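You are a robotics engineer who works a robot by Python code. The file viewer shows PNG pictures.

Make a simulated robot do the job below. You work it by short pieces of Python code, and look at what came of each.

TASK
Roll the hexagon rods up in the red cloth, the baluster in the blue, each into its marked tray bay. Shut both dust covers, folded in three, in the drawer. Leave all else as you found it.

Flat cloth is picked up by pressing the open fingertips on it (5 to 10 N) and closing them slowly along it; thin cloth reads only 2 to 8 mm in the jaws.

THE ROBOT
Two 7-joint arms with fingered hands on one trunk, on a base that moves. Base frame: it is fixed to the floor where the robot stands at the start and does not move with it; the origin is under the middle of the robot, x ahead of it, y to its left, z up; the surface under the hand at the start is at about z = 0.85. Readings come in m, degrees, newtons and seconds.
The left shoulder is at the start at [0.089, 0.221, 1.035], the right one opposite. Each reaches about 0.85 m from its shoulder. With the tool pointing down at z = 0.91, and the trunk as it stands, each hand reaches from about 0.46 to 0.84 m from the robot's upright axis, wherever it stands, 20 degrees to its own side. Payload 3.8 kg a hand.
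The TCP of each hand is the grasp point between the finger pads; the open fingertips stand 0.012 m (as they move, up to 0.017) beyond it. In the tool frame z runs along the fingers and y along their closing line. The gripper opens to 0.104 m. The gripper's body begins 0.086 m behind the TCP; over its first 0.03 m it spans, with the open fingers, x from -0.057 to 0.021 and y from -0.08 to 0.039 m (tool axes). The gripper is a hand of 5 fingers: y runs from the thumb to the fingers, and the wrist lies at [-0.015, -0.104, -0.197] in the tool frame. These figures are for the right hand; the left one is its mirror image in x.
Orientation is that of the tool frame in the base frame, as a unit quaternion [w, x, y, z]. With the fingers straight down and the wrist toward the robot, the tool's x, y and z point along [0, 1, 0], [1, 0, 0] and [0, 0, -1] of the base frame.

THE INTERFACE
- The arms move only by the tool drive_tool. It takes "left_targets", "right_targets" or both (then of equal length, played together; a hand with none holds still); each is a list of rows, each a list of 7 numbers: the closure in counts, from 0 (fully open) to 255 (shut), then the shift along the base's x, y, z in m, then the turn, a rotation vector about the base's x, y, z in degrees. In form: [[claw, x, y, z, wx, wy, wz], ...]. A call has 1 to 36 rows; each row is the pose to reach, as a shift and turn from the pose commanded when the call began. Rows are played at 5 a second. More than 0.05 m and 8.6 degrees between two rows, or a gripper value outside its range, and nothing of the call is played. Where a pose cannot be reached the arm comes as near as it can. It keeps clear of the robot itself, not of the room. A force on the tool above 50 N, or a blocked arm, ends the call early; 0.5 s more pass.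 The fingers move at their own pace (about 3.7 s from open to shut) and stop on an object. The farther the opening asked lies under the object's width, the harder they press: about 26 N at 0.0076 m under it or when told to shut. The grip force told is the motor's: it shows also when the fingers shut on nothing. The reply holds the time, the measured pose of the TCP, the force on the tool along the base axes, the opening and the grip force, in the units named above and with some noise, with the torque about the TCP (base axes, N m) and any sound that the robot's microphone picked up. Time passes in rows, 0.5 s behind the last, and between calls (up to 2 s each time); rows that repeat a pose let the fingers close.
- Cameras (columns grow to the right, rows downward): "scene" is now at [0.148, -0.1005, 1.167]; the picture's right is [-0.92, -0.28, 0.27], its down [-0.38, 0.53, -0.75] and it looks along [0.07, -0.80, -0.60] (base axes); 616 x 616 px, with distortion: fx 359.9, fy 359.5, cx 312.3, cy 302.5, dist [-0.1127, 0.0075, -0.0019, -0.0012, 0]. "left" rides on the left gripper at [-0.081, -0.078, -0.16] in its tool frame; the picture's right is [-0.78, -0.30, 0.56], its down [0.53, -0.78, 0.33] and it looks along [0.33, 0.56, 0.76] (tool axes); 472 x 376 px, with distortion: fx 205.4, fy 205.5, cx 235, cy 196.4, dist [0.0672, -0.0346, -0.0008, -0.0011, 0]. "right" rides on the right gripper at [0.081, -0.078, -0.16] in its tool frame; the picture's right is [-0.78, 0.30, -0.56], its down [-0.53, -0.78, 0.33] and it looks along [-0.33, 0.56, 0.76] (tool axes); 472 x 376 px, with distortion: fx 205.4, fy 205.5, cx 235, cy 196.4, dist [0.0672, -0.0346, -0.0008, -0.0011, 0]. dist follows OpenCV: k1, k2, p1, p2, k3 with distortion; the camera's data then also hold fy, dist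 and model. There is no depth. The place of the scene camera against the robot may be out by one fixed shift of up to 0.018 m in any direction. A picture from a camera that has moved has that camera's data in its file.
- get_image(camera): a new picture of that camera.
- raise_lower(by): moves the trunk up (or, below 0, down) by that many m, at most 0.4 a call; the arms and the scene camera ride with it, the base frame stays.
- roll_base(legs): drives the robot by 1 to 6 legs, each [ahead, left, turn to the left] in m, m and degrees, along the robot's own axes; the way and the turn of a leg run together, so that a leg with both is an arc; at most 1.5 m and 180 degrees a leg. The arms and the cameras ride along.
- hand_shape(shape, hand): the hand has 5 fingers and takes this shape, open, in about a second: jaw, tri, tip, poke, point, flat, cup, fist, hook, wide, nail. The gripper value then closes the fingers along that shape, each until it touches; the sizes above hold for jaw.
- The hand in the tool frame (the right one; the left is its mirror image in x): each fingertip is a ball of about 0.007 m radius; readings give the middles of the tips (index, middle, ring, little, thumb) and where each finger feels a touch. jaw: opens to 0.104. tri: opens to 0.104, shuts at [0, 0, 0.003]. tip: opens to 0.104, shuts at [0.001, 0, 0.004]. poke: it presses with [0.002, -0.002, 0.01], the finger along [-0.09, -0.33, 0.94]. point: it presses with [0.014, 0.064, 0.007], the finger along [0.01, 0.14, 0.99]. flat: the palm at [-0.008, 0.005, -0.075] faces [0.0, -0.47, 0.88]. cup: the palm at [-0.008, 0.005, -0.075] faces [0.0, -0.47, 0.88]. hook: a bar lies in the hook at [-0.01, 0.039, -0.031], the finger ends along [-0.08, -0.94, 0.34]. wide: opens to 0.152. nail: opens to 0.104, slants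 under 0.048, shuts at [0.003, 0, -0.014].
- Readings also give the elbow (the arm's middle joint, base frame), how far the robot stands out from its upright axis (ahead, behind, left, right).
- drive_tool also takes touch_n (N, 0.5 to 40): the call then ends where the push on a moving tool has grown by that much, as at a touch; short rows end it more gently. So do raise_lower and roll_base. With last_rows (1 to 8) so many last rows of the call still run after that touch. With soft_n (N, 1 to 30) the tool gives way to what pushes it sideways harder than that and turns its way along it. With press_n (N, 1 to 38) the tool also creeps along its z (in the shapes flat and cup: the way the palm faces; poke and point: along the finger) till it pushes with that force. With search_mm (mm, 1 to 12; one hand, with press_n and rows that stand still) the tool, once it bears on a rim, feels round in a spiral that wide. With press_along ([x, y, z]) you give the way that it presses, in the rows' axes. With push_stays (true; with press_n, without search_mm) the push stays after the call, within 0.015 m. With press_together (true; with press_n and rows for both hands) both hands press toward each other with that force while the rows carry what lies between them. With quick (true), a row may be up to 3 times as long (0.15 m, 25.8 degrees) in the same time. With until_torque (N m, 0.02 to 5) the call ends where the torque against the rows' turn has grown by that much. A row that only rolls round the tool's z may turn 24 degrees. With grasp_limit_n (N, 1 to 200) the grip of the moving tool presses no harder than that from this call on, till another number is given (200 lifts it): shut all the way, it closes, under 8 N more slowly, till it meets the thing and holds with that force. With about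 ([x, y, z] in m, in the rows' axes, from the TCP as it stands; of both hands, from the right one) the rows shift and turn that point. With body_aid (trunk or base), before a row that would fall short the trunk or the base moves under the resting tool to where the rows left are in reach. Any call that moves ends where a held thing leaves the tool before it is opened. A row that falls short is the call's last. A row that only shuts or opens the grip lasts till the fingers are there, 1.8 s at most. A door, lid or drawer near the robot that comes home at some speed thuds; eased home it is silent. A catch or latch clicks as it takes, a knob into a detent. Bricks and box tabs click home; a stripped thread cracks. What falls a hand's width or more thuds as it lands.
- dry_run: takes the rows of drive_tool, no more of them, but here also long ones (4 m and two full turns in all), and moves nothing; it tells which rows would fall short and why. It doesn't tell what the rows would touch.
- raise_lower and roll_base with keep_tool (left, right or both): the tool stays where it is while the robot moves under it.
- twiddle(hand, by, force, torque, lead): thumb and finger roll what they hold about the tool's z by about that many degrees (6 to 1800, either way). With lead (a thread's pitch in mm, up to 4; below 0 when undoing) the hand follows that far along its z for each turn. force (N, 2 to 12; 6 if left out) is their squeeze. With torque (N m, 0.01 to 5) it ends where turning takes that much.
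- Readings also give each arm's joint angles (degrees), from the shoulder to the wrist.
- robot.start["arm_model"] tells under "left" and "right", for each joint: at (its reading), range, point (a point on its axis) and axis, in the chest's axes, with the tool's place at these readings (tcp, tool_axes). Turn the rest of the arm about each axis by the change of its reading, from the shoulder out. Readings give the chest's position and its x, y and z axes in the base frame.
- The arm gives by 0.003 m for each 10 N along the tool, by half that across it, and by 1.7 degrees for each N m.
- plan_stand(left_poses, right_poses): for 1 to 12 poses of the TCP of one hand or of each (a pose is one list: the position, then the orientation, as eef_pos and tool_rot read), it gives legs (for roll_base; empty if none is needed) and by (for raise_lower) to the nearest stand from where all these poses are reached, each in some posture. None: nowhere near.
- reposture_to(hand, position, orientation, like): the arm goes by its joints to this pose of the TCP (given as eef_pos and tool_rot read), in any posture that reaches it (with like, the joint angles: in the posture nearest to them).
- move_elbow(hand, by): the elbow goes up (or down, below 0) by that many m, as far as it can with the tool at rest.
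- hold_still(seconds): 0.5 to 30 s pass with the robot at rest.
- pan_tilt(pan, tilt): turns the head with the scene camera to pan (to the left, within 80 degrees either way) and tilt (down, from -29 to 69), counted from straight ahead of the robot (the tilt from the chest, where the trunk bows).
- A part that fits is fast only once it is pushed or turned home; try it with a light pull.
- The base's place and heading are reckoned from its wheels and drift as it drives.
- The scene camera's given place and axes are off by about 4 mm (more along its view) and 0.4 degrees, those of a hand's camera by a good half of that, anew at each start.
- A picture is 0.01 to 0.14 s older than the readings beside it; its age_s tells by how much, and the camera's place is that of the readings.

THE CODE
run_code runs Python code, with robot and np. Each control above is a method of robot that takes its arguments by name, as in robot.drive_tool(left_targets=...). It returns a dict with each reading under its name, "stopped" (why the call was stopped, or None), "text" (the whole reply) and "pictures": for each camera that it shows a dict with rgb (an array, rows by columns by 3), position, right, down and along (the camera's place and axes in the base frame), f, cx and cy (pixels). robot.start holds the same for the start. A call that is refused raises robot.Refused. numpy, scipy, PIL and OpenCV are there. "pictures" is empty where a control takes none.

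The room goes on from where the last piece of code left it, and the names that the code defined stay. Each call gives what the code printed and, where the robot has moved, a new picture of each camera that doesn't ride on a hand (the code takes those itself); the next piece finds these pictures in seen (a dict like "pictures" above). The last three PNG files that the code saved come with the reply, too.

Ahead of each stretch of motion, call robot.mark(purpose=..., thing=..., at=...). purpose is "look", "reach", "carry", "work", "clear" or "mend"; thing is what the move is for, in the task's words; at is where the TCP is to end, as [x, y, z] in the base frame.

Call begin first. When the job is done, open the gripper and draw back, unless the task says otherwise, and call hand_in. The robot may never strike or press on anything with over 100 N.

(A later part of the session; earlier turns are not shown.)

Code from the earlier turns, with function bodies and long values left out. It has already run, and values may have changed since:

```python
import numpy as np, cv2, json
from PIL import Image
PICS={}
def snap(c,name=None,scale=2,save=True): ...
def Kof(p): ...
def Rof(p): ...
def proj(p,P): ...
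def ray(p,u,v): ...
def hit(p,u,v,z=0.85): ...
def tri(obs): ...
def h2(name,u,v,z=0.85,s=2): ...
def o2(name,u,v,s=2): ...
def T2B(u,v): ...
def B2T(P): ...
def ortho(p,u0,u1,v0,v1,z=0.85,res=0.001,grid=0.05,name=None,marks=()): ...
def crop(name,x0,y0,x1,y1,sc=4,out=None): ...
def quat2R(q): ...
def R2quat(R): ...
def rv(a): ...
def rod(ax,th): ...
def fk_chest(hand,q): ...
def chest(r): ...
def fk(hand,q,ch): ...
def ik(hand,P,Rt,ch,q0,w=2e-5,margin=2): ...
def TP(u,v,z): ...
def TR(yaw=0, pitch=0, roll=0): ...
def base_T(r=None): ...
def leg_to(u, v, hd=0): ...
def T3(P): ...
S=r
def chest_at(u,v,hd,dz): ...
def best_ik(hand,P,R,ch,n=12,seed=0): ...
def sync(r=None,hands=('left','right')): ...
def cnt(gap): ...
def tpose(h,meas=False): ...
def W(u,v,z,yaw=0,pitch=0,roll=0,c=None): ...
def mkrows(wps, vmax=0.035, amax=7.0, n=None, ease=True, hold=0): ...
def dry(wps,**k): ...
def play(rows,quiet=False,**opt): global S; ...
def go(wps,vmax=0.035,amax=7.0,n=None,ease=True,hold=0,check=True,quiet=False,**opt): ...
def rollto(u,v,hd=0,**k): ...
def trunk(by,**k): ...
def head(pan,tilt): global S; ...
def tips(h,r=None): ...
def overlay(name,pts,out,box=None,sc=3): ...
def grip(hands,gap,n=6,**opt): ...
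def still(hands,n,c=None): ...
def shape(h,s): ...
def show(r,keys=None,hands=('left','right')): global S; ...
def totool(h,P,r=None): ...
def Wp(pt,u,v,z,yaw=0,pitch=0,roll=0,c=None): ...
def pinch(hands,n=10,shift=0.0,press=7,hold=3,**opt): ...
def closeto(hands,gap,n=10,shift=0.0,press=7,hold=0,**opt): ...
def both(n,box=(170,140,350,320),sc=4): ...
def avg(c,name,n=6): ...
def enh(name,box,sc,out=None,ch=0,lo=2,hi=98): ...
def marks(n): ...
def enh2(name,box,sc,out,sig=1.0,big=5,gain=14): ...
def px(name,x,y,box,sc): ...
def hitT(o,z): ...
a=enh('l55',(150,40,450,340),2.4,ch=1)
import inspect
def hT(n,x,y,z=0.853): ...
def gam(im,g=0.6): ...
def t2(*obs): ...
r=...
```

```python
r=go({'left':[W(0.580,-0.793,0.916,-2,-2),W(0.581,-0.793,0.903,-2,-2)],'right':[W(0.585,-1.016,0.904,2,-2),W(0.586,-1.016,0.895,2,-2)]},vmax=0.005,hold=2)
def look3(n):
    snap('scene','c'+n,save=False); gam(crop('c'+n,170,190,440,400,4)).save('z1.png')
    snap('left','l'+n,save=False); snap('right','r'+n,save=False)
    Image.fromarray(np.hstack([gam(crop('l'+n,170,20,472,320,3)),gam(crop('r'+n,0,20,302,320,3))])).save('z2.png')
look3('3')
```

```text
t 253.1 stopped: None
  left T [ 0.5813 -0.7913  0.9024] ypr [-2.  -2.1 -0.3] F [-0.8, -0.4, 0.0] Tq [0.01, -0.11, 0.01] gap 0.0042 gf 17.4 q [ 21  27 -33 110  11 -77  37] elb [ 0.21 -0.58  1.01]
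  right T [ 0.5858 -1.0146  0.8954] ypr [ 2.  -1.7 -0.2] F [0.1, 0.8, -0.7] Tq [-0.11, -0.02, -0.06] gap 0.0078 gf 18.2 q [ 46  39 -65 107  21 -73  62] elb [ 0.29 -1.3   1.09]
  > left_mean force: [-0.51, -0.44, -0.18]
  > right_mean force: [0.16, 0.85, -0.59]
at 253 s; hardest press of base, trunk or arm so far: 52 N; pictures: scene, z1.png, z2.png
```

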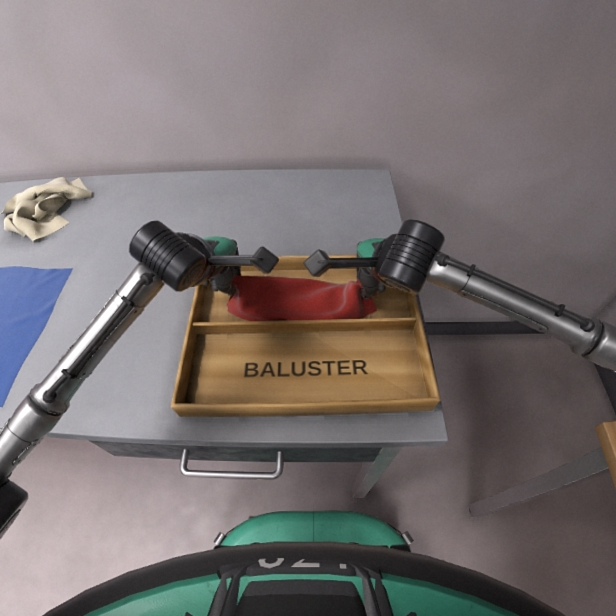

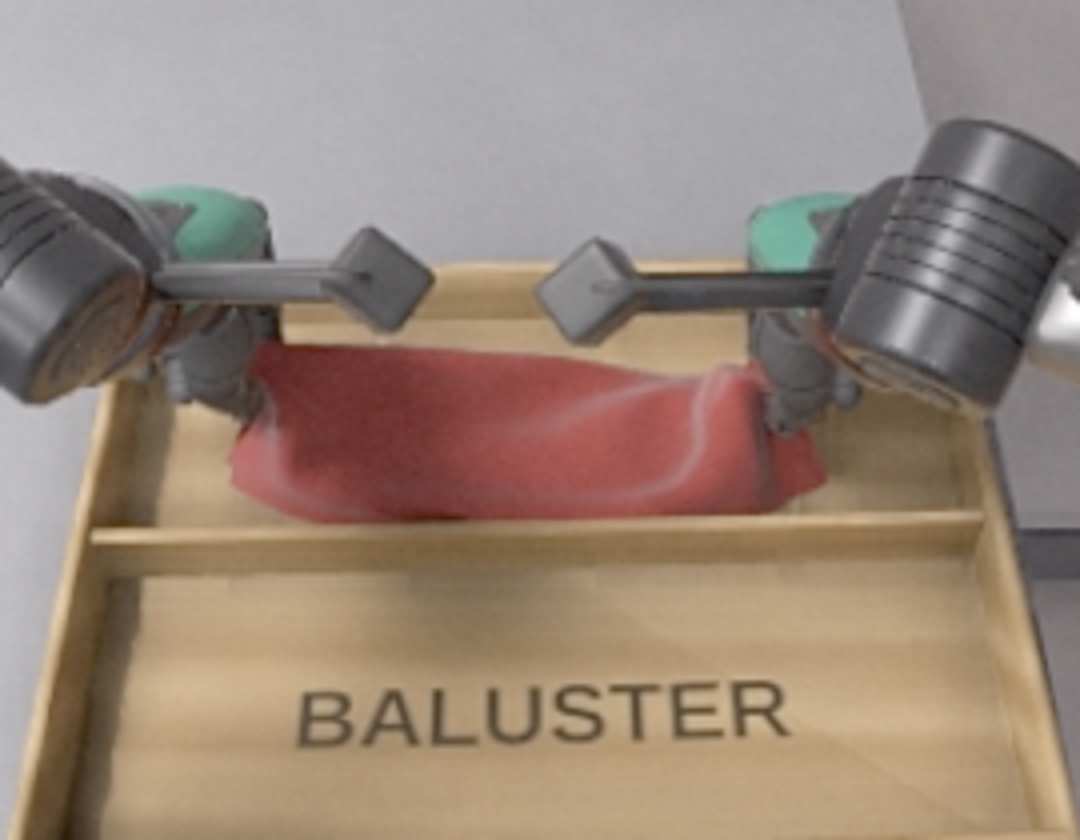

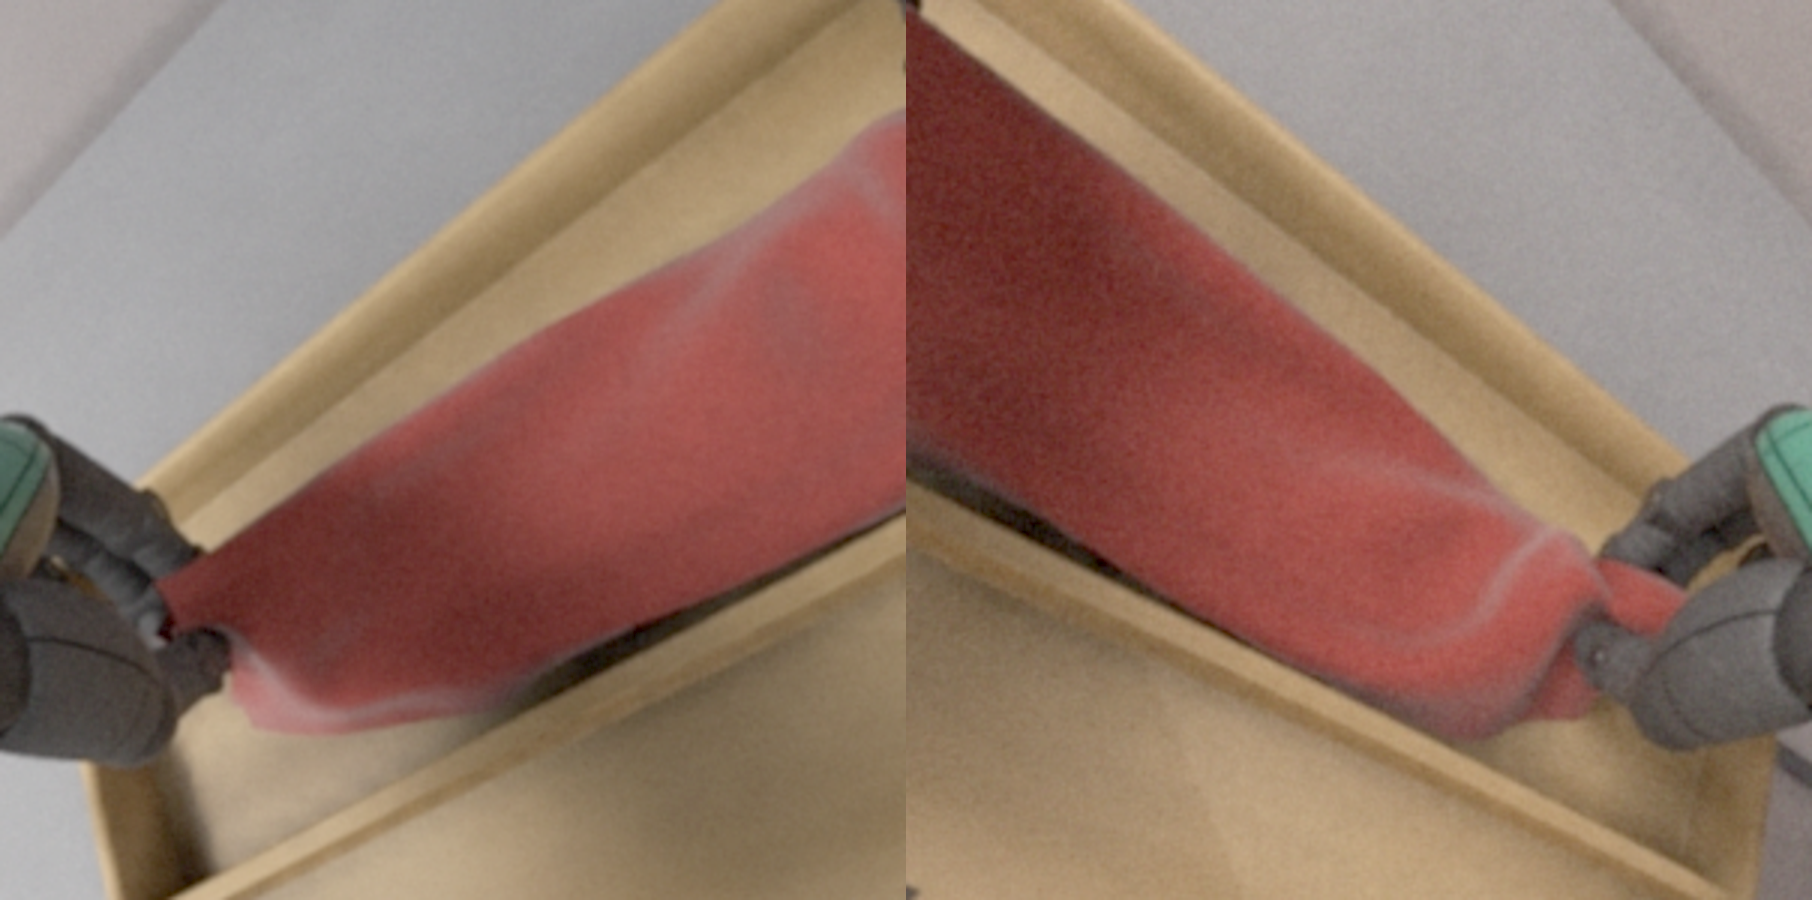

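```python
r=go({'left':[W(0.589,-0.788,0.888,-2,-2)],'right':[W(0.593,-1.021,0.886,2,-2)]},vmax=0.005)
robot.mark(purpose='clear',thing='hexagon rods in the red cloth',at=TP(0.59,-0.905,0.98).tolist())
r=grip(['left','right'],0.036,n=5)
look3('4')
```

```text
t 254.6 stopped: None
  left T [ 0.5884 -0.7866  0.8884] ypr [-2.  -2.1 -0.3] F [-0.5, -0.1, 0.1] Tq [-0.01, -0.07, -0.01] gap 0.0042 gf 18.6 q [ 21  27 -33 108  11 -74  36] elb [ 0.21 -0.58  1.01]
  right T [ 0.5924 -1.0195  0.8859] ypr [ 2.  -1.7 -0.2] F [0.0, 0.8, 0.1] Tq [-0.11, 0.01, -0.05] gap 0.0078 gf 18.2 q [ 45  38 -65 105  21 -71  61] elb [ 0.29 -1.3   1.09]
t 256.5 stopped: None
  left T [ 0.5886 -0.7867  0.8881] ypr [-2.  -2.1 -0.3] F [-0.6, 0.2, 0.1] Tq [-0.01, -0.07, -0.01] gap 0.0358 gf 0.1 q [ 21  27 -33 108  11 -74  36] elb [ 0.21 -0.58  1.01]
  right T [ 0.5924 -1.0197  0.8861] ypr [ 2.  -1.7 -0.2] F [0.0, 0.6, 0.0] Tq [-0.09, 0.0, -0.04] gap 0.035 gf 0.1 q [ 45  39 -65 105  21 -71  61] elb [ 0.29 -1.3   1.09]
  > left_mean force: [-0.64, 0.15, 0.02]
  > right_mean force: [0.0, 0.69, 0.02]
at 257 s; hardest press of base, trunk or arm so far: 52 N; pictures: scene, z1.png, z2.png
```

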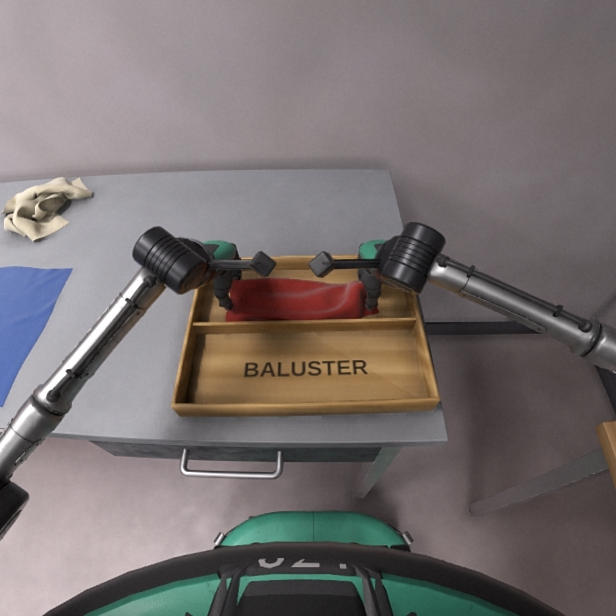

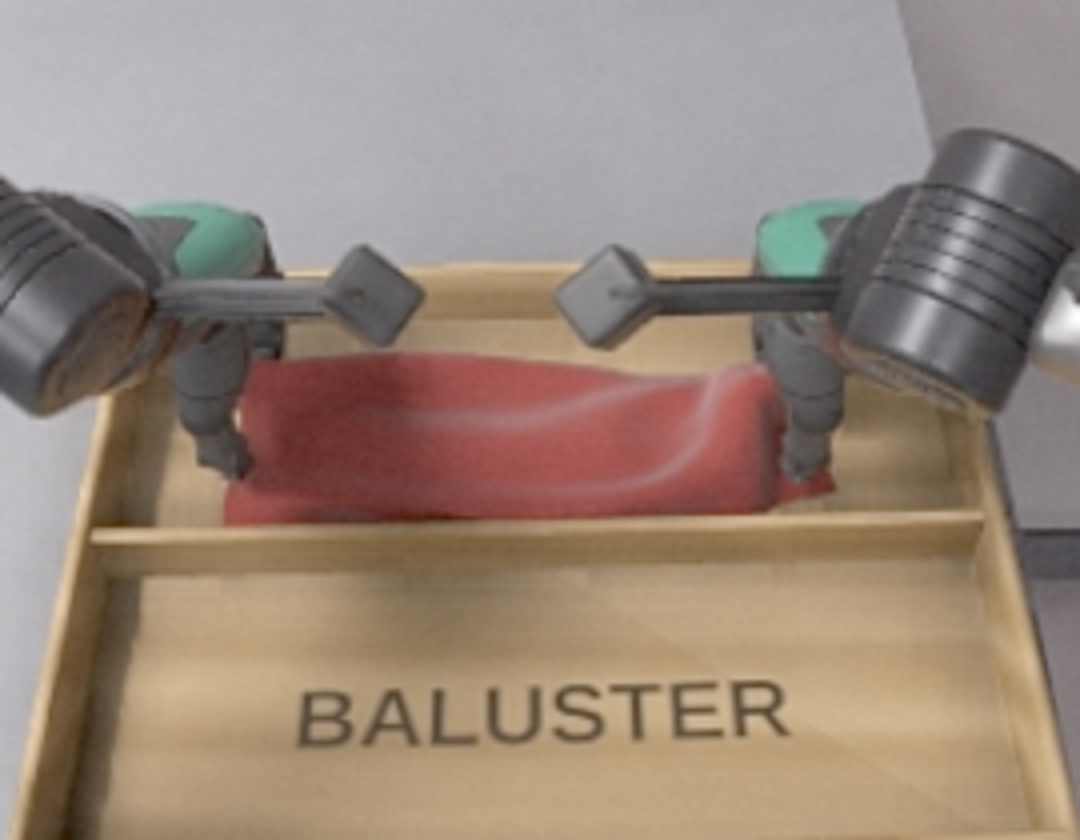

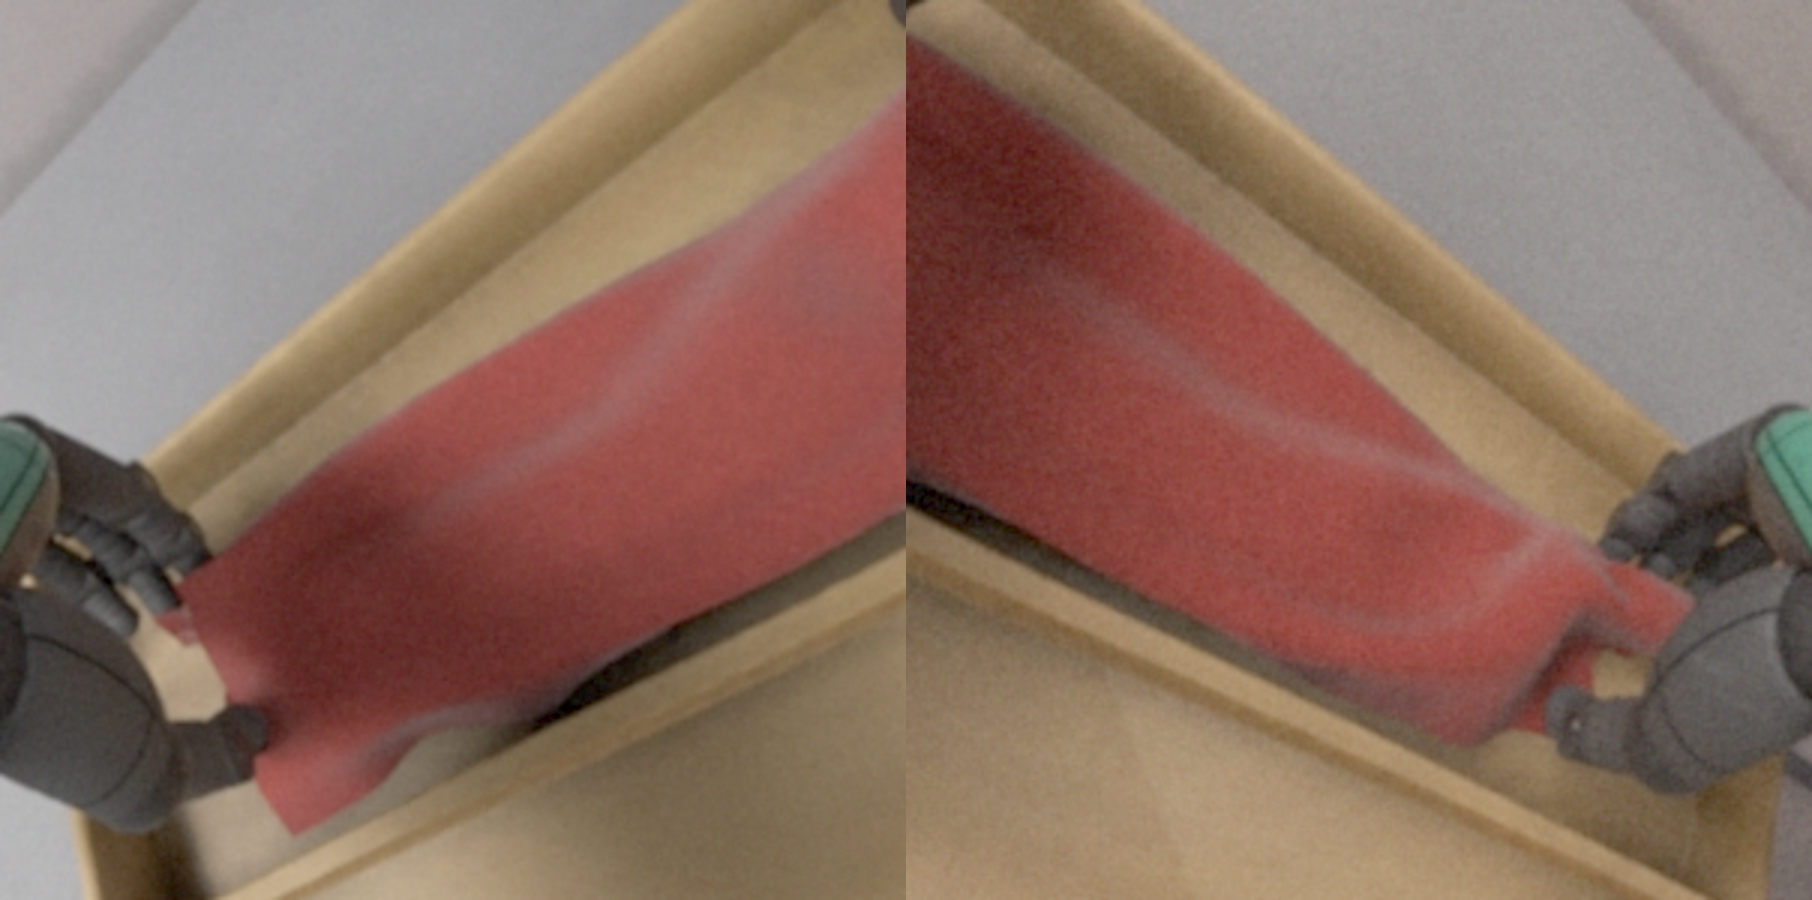

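```python
r=go({'left':[W(0.589,-0.783,0.91,-2,-2),W(0.575,-0.75,0.96,-2,-3),W(0.56,-0.72,1.0,-2,-5,c=cnt(0.07))],'right':[W(0.593,-1.024,0.908,2,-2),W(0.575,-1.06,0.96,2,-3),W(0.56,-1.10,1.0,2,-5,c=cnt(0.07))]},vmax=0.022)
look3('5'); snap('left','l5'); snap('right','r5'); gam(crop('c5',170,190,440,400,4)).save('z1.png')
```

```text
t 258.8 stopped: None
  left T [ 0.5603 -0.7185  0.9994] ypr [-1.9 -5.1  0. ] F [-0.9, 0.4, 0.0] Tq [-0.04, -0.1, -0.01] gap 0.0711 gf 0.1 q [ 19  39 -19 125  25 -85  33] elb [ 0.2  -0.52  1.04]
  right T [ 0.5597 -1.0989  1.0003] ypr [ 2.1 -4.7 -0.2] F [0.0, 1.1, 0.1] Tq [-0.15, 0.0, -0.1] gap 0.07 gf 0.0 q [ 48  59 -54 126  35 -75  58] elb [ 0.25 -1.38  1.15]
at 259 s; hardest press of base, trunk or arm so far: 52 N; pictures: scene, l5.png, r5.png, z1.png
```

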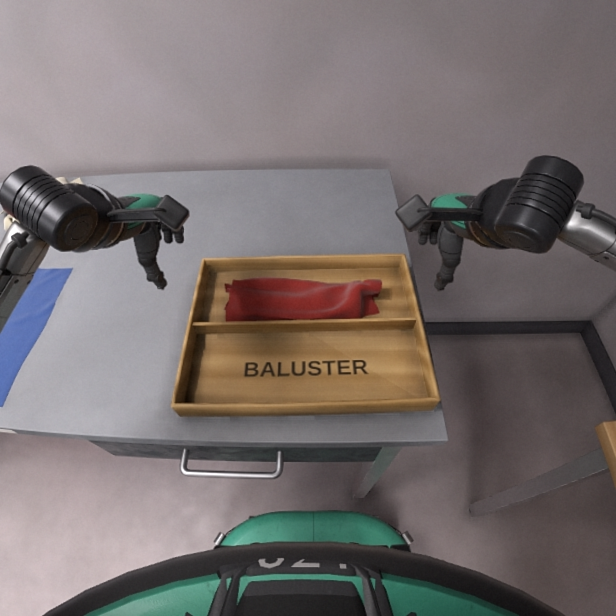

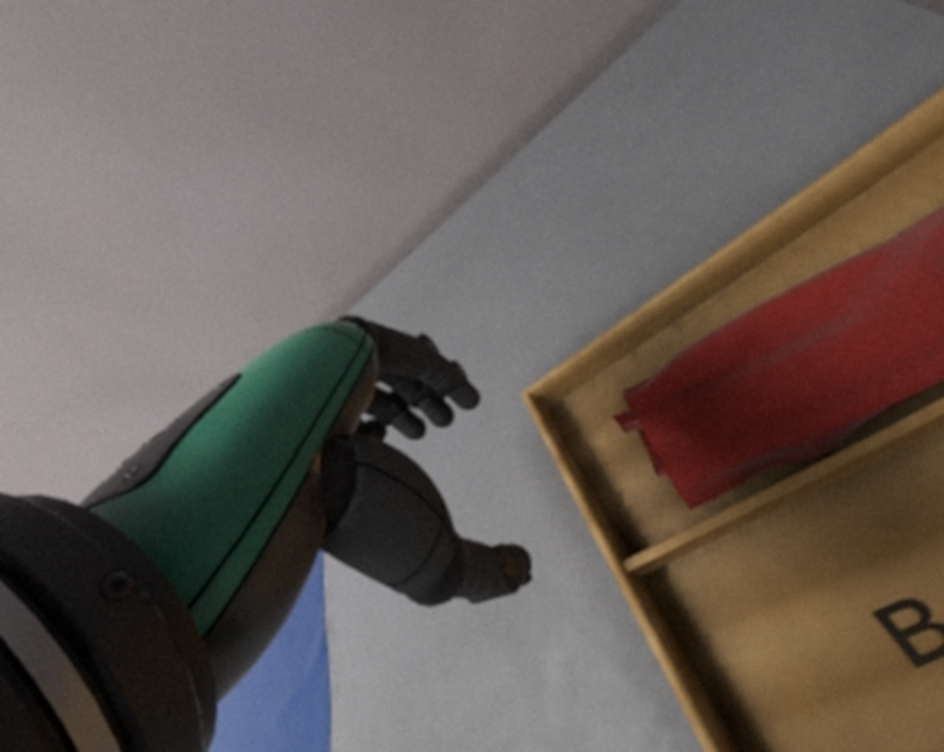

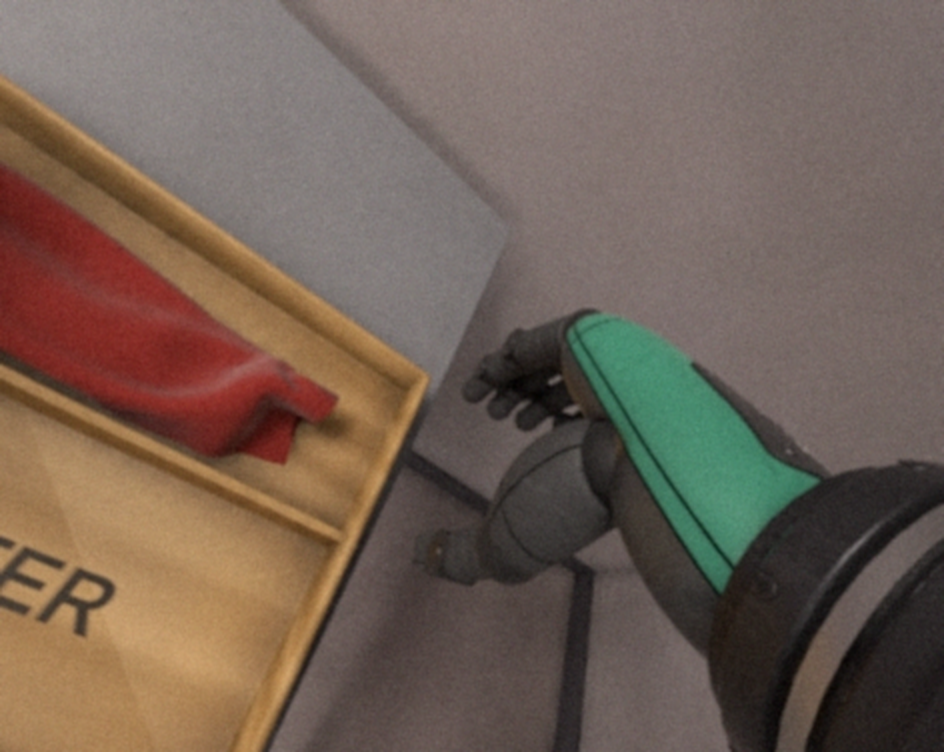

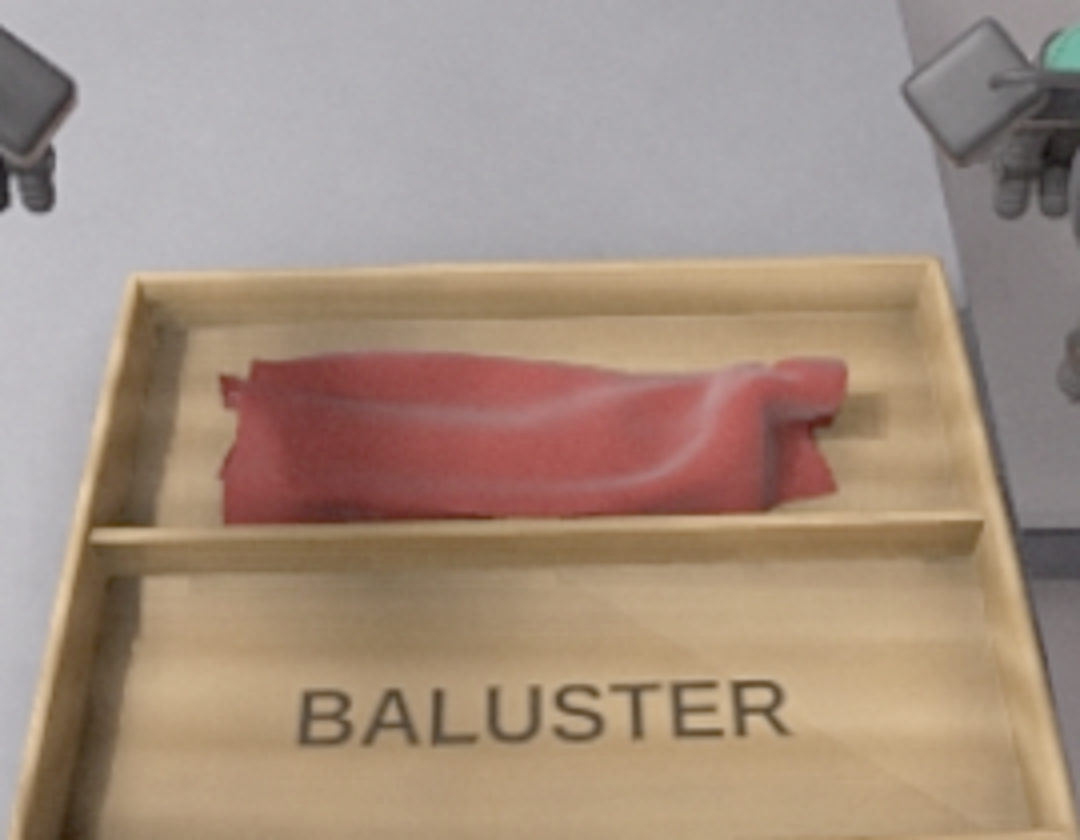

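```python
avg('scene','tray1',5)
print(list(PICS.keys()))
gam(crop('c0',135,160,245,210,10),0.8).save('z1.png')
```

```text
['s0', 'l0', 'r0', 's1', 's2', 's3', 's4', 's5', 'r5', 'l5', 'r6', 'r7', 's7', 'r8', 's8', 'l9', 's9', 'l10', 's10', 'l11', 'r11', 's11', 's12', 's13', 'l13', 'l14', 's14', 'r14', 's15', 'r15', 'r16', 's16', 'r17', 'l18', 'r18', 's18', 'l19', 'r19', 'l20', 'r20', 'l21', 'r21', 'l22', 'r22', 'l23', 'r23', 'l24', 'r24', 'l25', 'r25', 's25', 'l26', 'r26', 's26', 'l27', 'r27', 's27', 'l28', 'r28', 's28', 's29', 'l29', 'r29', 'l30', 'r30', 'l31', 'r31', 's31', 'l32', 'r32', 's32', 'l33', 'r33', 'l34', 'r34', 's34', 'l35', 'r35', 'l36', 'r36', 'l37', 'r37', 'l38', 'r38', 's38', 'l39', 'r39', 's39', 'l40', 'r40', 's40', 'l41', 'r41', 's41', 's42', 'l42', 'r42', 'l43', 'r43', 'l44', 'r44', 's44', 'r45', 'r46', 'r47', 'r48', 's48', 'r49', 's49', 'r50', 'r51', 'r52', 's52', 'r53', 's53', 'r54', 's54', 's55', 'l55', 'r55', 'l56', 'r56', 'l57', 'r57', 's57', 'l58', 'r58', 's58', 'l59', 'r59', 's59', 'l60', 'r60', 's60', 'c0', 'c1', 'c1a', 'l1', 'r1', 'c2', 'l2', 'r2', 'c3', 'l3', 'r3', 'c4', 'l4', 'r4', 'c5', 'tray1']
at 259 s; hardest press of base, trunk or arm so far: 52 N; pictures: z1.png
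```

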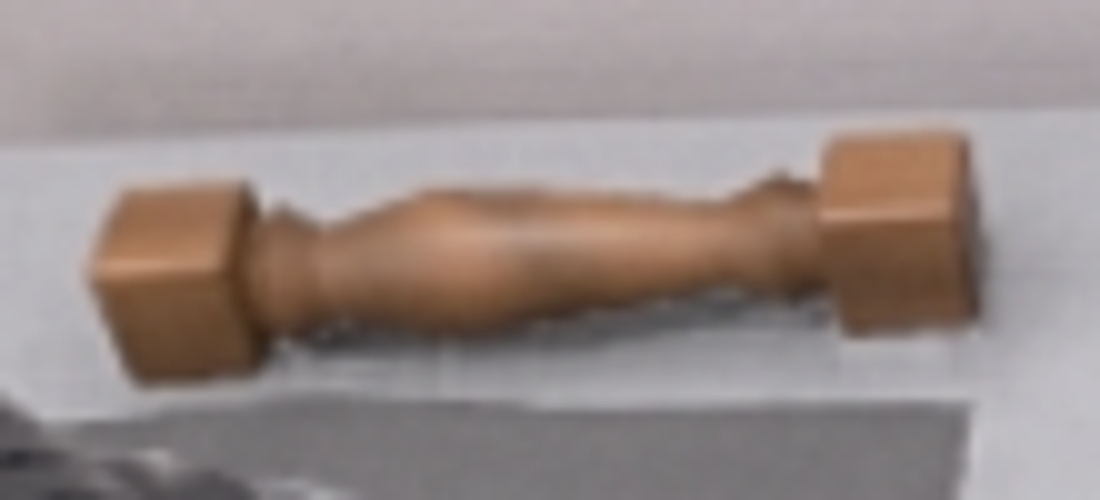

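```python
def cT(n,x,y,box,sc,z): 
    return T3(hit(PICS[n],box[0]+(x+.5)/sc-.5,box[1]+(y+.5)/sc-.5,z))
b=(135,160)
for nm,x,y in [('Lbl',138,385),('Lbr',258,378),('Rbl',843,337),('Rbr',962,332)]: print(nm,cT('c0',x,y,b,10,0.853))
for z in (0.888,0.893,0.897):
    print(z,[cT('c0',x,y,b,10,z)[:2] for x,y in [(92,275),(225,268),(822,218),(950,212),(125,187),(248,180),(830,137),(965,130)]])
print('belly',cT('c0',470,190,b,10,0.873+0.012),cT('c0',470,335,b,10,0.873-0.012))
for (bu,bv,dz) in [(0.15,0.0,0.2),(0.15,0.05,0.12),(0.15,0.0,0.1),(0.15,0.05,0.1),(0.15,0.05,0.05),(0.15,0.0,0.05),(0.17,0.05,0.12)]:
    for pit in (-10,-20,-28):
        q,e=ik('left',TP(0.965,0.31,0.875),TR(0,pit),chest_at(bu,bv,0,dz),S['left_joint angles'])
        print(bu,bv,dz,pit,round(e,4),q.round(0),T3(fk('left',q,chest_at(bu,bv,0,dz))[2][3]) if False else '')
```

```text
Lbl [0.9138 0.4154 0.853 ]
Lbr [0.9153 0.3853 0.853 ]
Rbl [0.927  0.2423 0.853 ]
Rbr [0.9283 0.2134 0.853 ]
0.888 [array([0.9091, 0.4133]), array([0.9103, 0.3808]), array([0.9248, 0.2402]), array([0.9264, 0.21  ]), array([0.9458, 0.4166]), array([0.947 , 0.3858]), array([0.9591, 0.2443]), array([0.9611, 0.2117])]
0.893 [array([0.9017, 0.4092]), array([0.9029, 0.377 ]), array([0.9173, 0.2378]), array([0.9188, 0.208 ]), array([0.938 , 0.4124]), array([0.9392, 0.3819]), array([0.9512, 0.2419]), array([0.9532, 0.2097])]
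0.897 [array([0.8958, 0.4059]), array([0.8969, 0.374 ]), array([0.9112, 0.2359]), array([0.9128, 0.2064]), array([0.9318, 0.4091]), array([0.933 , 0.3788]), array([0.9449, 0.24  ]), array([0.9468, 0.2081])]
belly [0.9445 0.3305 0.885 ] [0.9194 0.3309 0.861 ]
0.15 0.0 0.2 -10 0.0607 [ 69.  12. -41.  11.  46. -20.  -6.] 
0.15 0.0 0.2 -20 0.0481 [ 66.  12. -36.  11.  50. -12. -13.] 
0.15 0.0 0.2 -28 0.0416 [ 70.  14. -94.  11.  48.   1.  46.] 
0.15 0.05 0.12 -10 0.0145 [ 82.   8. -30.  11.  33. -34.  -3.] 
0.15 0.05 0.12 -20 0.0001 [ 73.  11. -25.  25.  27. -30.   1.] 
0.15 0.05 0.12 -28 0.0001 [ 64.  15. -28.  38.  22. -24.  10.] 
0.15 0.0 0.1 -10 0.0111 [ 85.  12. -31.  11.  40. -37. -10.] 
0.15 0.0 0.1 -20 0.0001 [ 73.  16. -22.  31.  32. -35.  -6.] 
0.15 0.0 0.1 -28 0.0 [ 65.  20. -25.  42.  31. -28.   1.] 
0.15 0.05 0.1 -10 0.0063 [ 85.   7. -25.  11.  29. -38.  -4.] 
0.15 0.05 0.1 -20 0.0001 [ 70.  14. -26.  37.  25. -37.   5.] 
0.15 0.05 0.1 -28 0.0 [ 64.  17. -27.  46.  20. -30.  12.] 
0.15 0.05 0.05 -10 0.0001 [ 82.  13. -24.  36.  25. -54.   3.] 
0.15 0.05 0.05 -20 0.0 [ 71.  18. -25.  52.  23. -48.   9.] 
0.15 0.05 0.05 -28 0.0 [ 65.  21. -25.  60.  20. -41.  14.] 
0.15 0.0 0.05 -10 0.0001 [ 84.  16. -21.  29.  29. -52.  -5.] 
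0.15 0.0 0.05 -20 0.0 [ 72.  21. -22.  49.  29. -46.   2.] 
0.15 0.0 0.05 -28 0.0 [ 66.  24. -23.  57.  28. -39.   6.] 
0.17 0.05 0.12 -10 0.0002 [ 78.   9. -23.  20.  26. -41.  -2.] 
0.17 0.05 0.12 -20 0.0 [ 64.  16. -26.  43.  23. -37.   8.] 
0.17 0.05 0.12 -28 0.0 [ 58.  19. -27.  50.  19. -29.  15.]
at 259 s; hardest press of base, trunk or arm so far: 52 N; pictures: none, as the robot has not moved
```

```python
robot.mark(purpose='reach',thing='baluster',at=TP(0.94,0.31,0.875).tolist())
r=rollto(0.15,0.02,0)
p=avg('scene','c6',5); Image.fromarray(p['rgb']).resize((1232,1232),Image.LANCZOS).save('c6.png')
```

```text
t 264.4 stopped: None
  left T [0.6271 0.2229 1.    ] ypr [-2.5 -5.   0.1] F [-0.8, 0.1, 0.2] Tq [-0.01, -0.09, 0.0] gap 0.0722 gf 0.1 q [ 19  39 -19 125  25 -85  33] elb [0.27 0.42 1.04]
  right T [ 0.6233 -0.1574  0.9999] ypr [ 1.5 -4.7 -0.2] F [0.1, 0.8, 0.0] Tq [-0.1, 0.02, -0.07] gap 0.0711 gf 0.0 q [ 48  59 -54 126  35 -75  58] elb [ 0.31 -0.44  1.15]
base [ 0.1539  0.0253 -0.2   ]
at 264 s; hardest press of base, trunk or arm so far: 52 N; pictures: scene, c6.png
```

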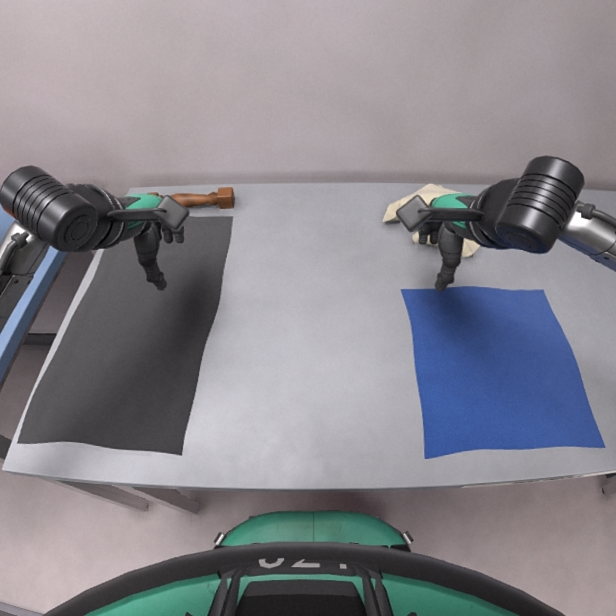

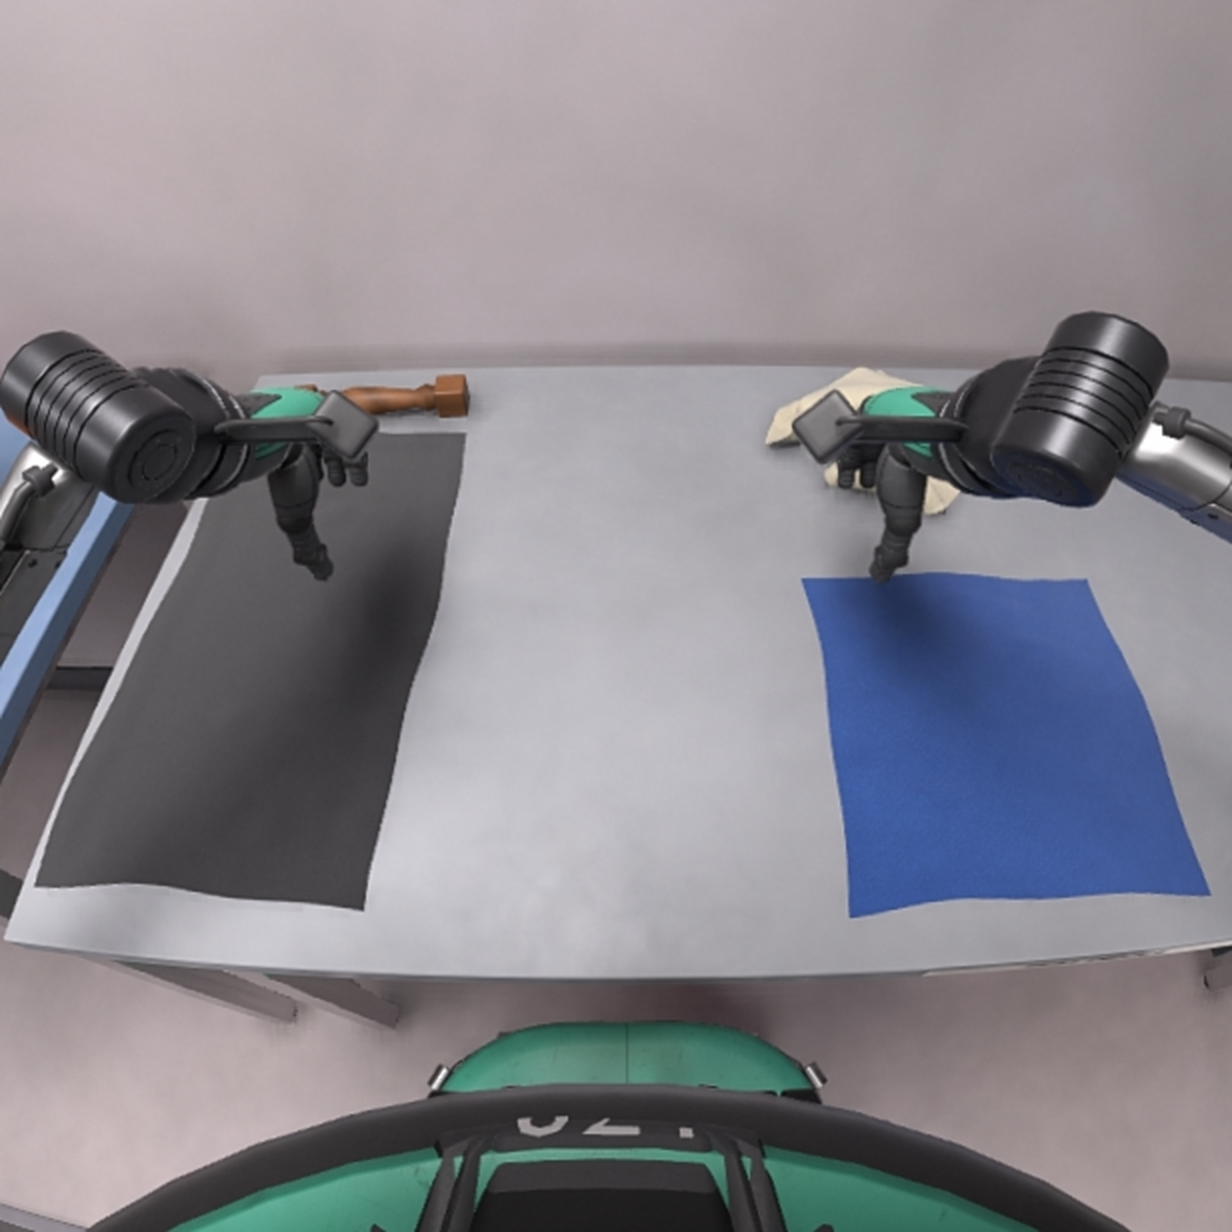

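```python
print([hT('c6',x,y) for x,y in [(439,417),(464,416),(466,433),(363,910),(35,886),(803,579),(1087,579),(850,918),(1211,895)]])
r=go({'left':[W(0.86,0.305,1.03,4,-18,c=cnt(0.062))]},vmax=0.035)
r=trunk(-0.075)
p=avg('scene','c7',5); gam(crop('c7',100,100,300,260,6),0.8).save('z1.png'); avg('left','l7',4); gam(crop('l7',120,60,420,320,4),0.8).save('z2.png')
```

```text
[array([0.9347, 0.2361, 0.853 ]), array([0.9358, 0.207 , 0.853 ]), array([0.9048, 0.2003, 0.853 ]), array([0.3874, 0.2072, 0.853 ]), array([0.3889, 0.471 , 0.853 ]), array([ 0.6888, -0.1459,  0.853 ]), array([ 0.6884, -0.4339,  0.853 ]), array([ 0.3811, -0.1345,  0.853 ]), array([ 0.3776, -0.4218,  0.853 ])]
t 266.7 stopped: None
  left T [0.8601 0.3058 1.0301] ypr [  3.8 -17.7  -0.2] F [-1.4, 0.4, 0.4] Tq [-0.03, -0.08, -0.02] gap 0.0641 gf 0.0 q [ 49  26 -23  73  21 -58  18] elb [0.39 0.36 1.09]
t 268.1 stopped: None
  left T [0.8606 0.3062 0.9566] ypr [  3.9 -18.   -0.2] F [-1.3, 0.4, 0.3] Tq [-0.01, -0.08, -0.02] gap 0.0641 gf 0.1 q [ 47  22 -14  80  16 -62  14] elb [0.39 0.35 0.99]
  right T [ 0.6232 -0.1566  0.9262] ypr [ 1.5 -4.6 -0.2] F [0.3, 0.7, -0.3] Tq [-0.1, 0.01, -0.06] gap 0.0711 gf 0.0 q [ 32  51 -34 130  29 -84  49] elb [ 0.3  -0.41  1.01]
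[0.155, -0.0102, 1.1843] [-0.256, 0.2]
at 268 s; hardest press of base, trunk or arm so far: 52 N; pictures: scene, z1.png, z2.png
```

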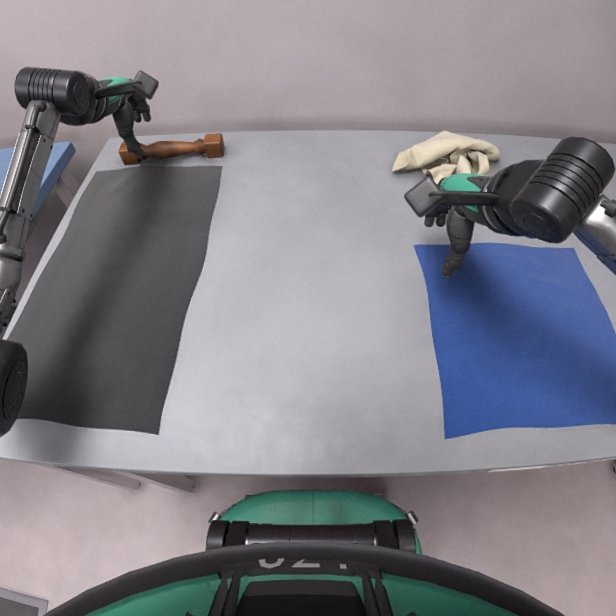

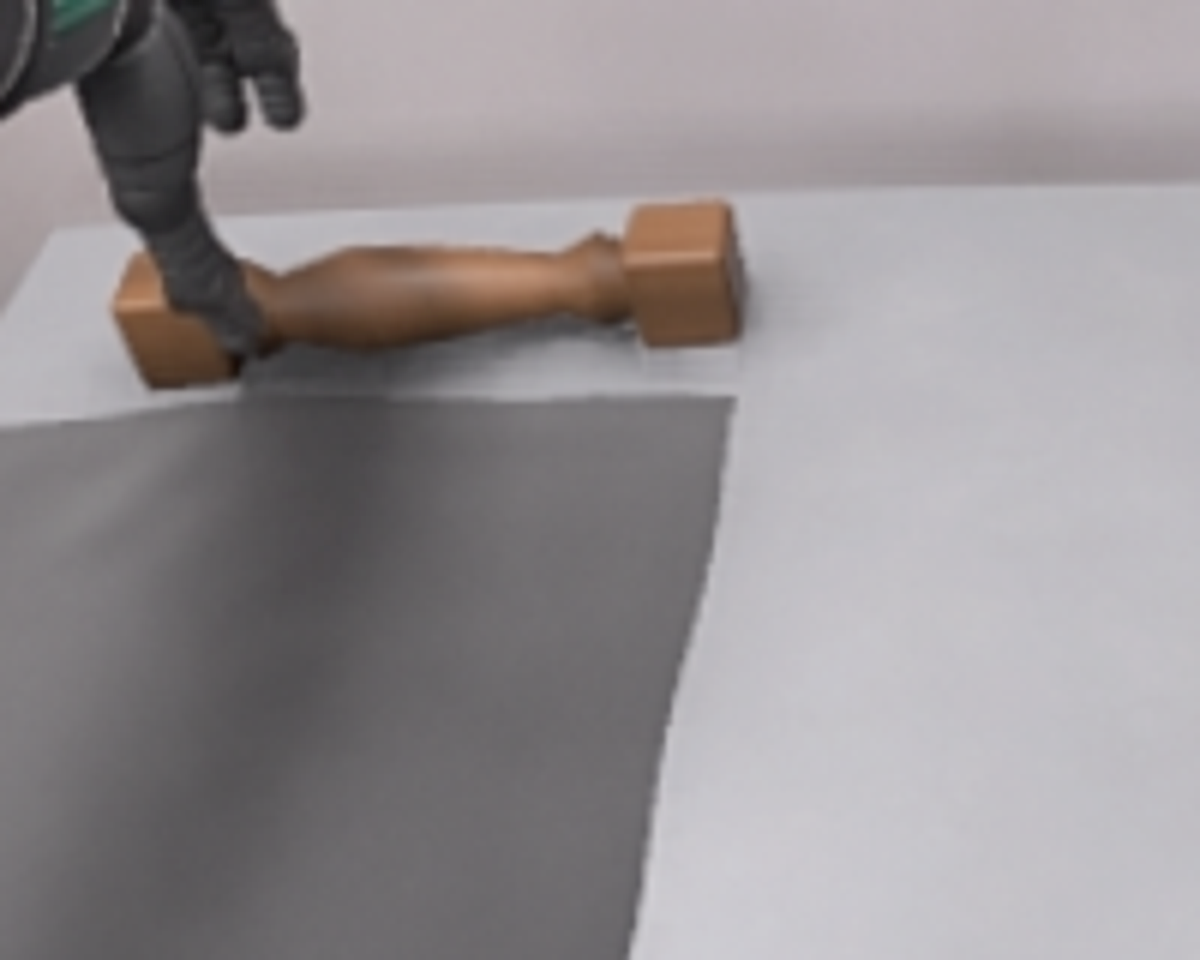

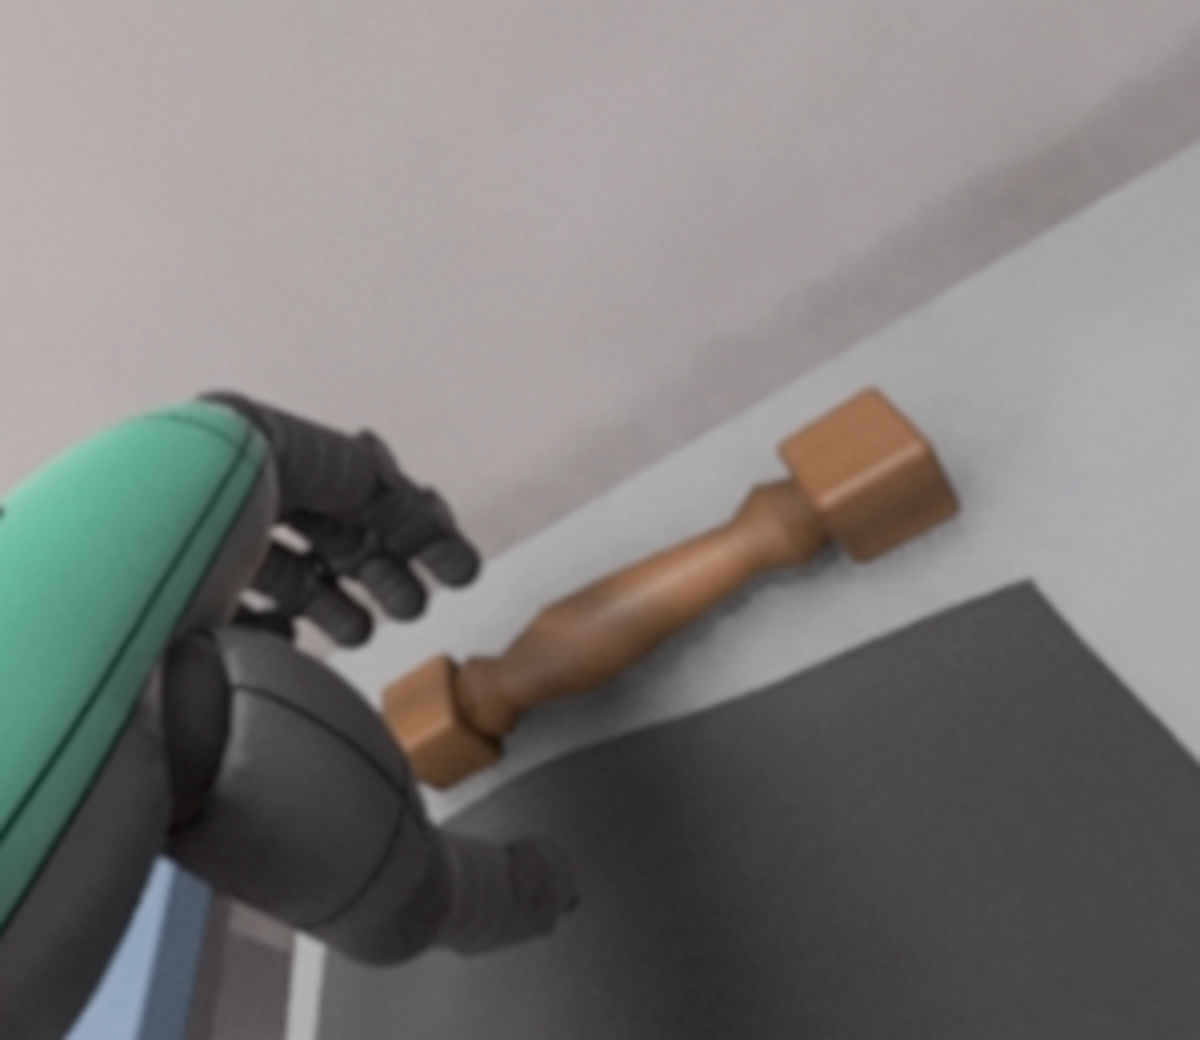

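```python
b=(100,100)
print('scene',[cT('c7',x,y,b,6,0.853) for x,y in [(150,388),(238,380),(645,347),(735,343)]])
b=(120,60)
print('left',[cT('l7',x,y,b,4,0.853) for x,y in [(440,790),(502,756),(862,563),(960,508)]])
for z in (0.886,0.889): print('top',[cT('l7',x,y,b,4,z) for x,y in [(383,692),(447,655),(778,445),(873,385),(928,445),(828,505)]])
print('axis',[cT('l7',x,y,b,4,0.871) for x,y in [(515,690),(570,648),(745,545)]])
print(dry({'left':[W(0.945,0.305,0.93,4,-18),W(0.947,0.305,0.875,4,-18)]}) if False else '')
print(S['left_fingertips'])
```

```text
scene [array([0.9264, 0.4139, 0.853 ]), array([0.9286, 0.3821, 0.853 ]), array([0.9393, 0.2389, 0.853 ]), array([0.9403, 0.2076, 0.853 ])]
left [array([0.9224, 0.3994, 0.853 ]), array([0.9239, 0.3682, 0.853 ]), array([0.9308, 0.2222, 0.853 ]), array([0.9334, 0.1904, 0.853 ])]
top [array([0.9532, 0.4011, 0.886 ]), array([0.9536, 0.3674, 0.886 ]), array([0.9636, 0.2247, 0.886 ]), array([0.9659, 0.192 , 0.886 ]), array([0.9318, 0.1907, 0.886 ]), array([0.9292, 0.2212, 0.886 ])]
top [array([0.95  , 0.3983, 0.889 ]), array([0.9504, 0.3652, 0.889 ]), array([0.9603, 0.2246, 0.889 ]), array([0.9626, 0.1923, 0.889 ]), array([0.9289, 0.1911, 0.889 ]), array([0.9264, 0.2212, 0.889 ])]
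axis [array([0.9346, 0.3476, 0.871 ]), array([0.9403, 0.3217, 0.871 ]), array([0.9448, 0.2499, 0.871 ])]

[[-0.0059, 0.0382, 0.0038], [0.011, 0.0382, 0.0028], [0.0287, 0.0387, 0.0018], [0.0433, 0.0411, -0.0129], [-0.0002, -0.0385, 0.0027]]
at 268 s; hardest press of base, trunk or arm so far: 52 N; pictures: none, as the robot has not moved
```

```python
robot.mark(purpose='reach',thing='baluster',at=TP(0.944,0.297,0.875).tolist())
r=go({'left':[W(0.925,0.298,0.93,3,-16,c=cnt(0.056)),W(0.942,0.297,0.897,3,-15,c=cnt(0.054)),W(0.944,0.297,0.876,3,-15)]},vmax=0.018)
snap('left','l8',save=False); gam(crop('l8',150,100,400,320,4),0.8).save('z2.png')
```

```text
t 270.4 stopped: None
  left T [0.9438 0.2964 0.8763] ypr [  3.2 -15.2   0.1] F [-1.7, 0.6, 3.1] Tq [0.02, 0.01, -0.03] gap 0.0538 gf 0.1 q [ 69  10 -18  27  17 -37   4] elb [0.46 0.29 1.07]
  > left_touch: [-, -, -, -, [-0.0044, -0.0386, 0.0119]]
at 270 s; hardest press of base, trunk or arm so far: 52 N; pictures: scene, z2.png
```

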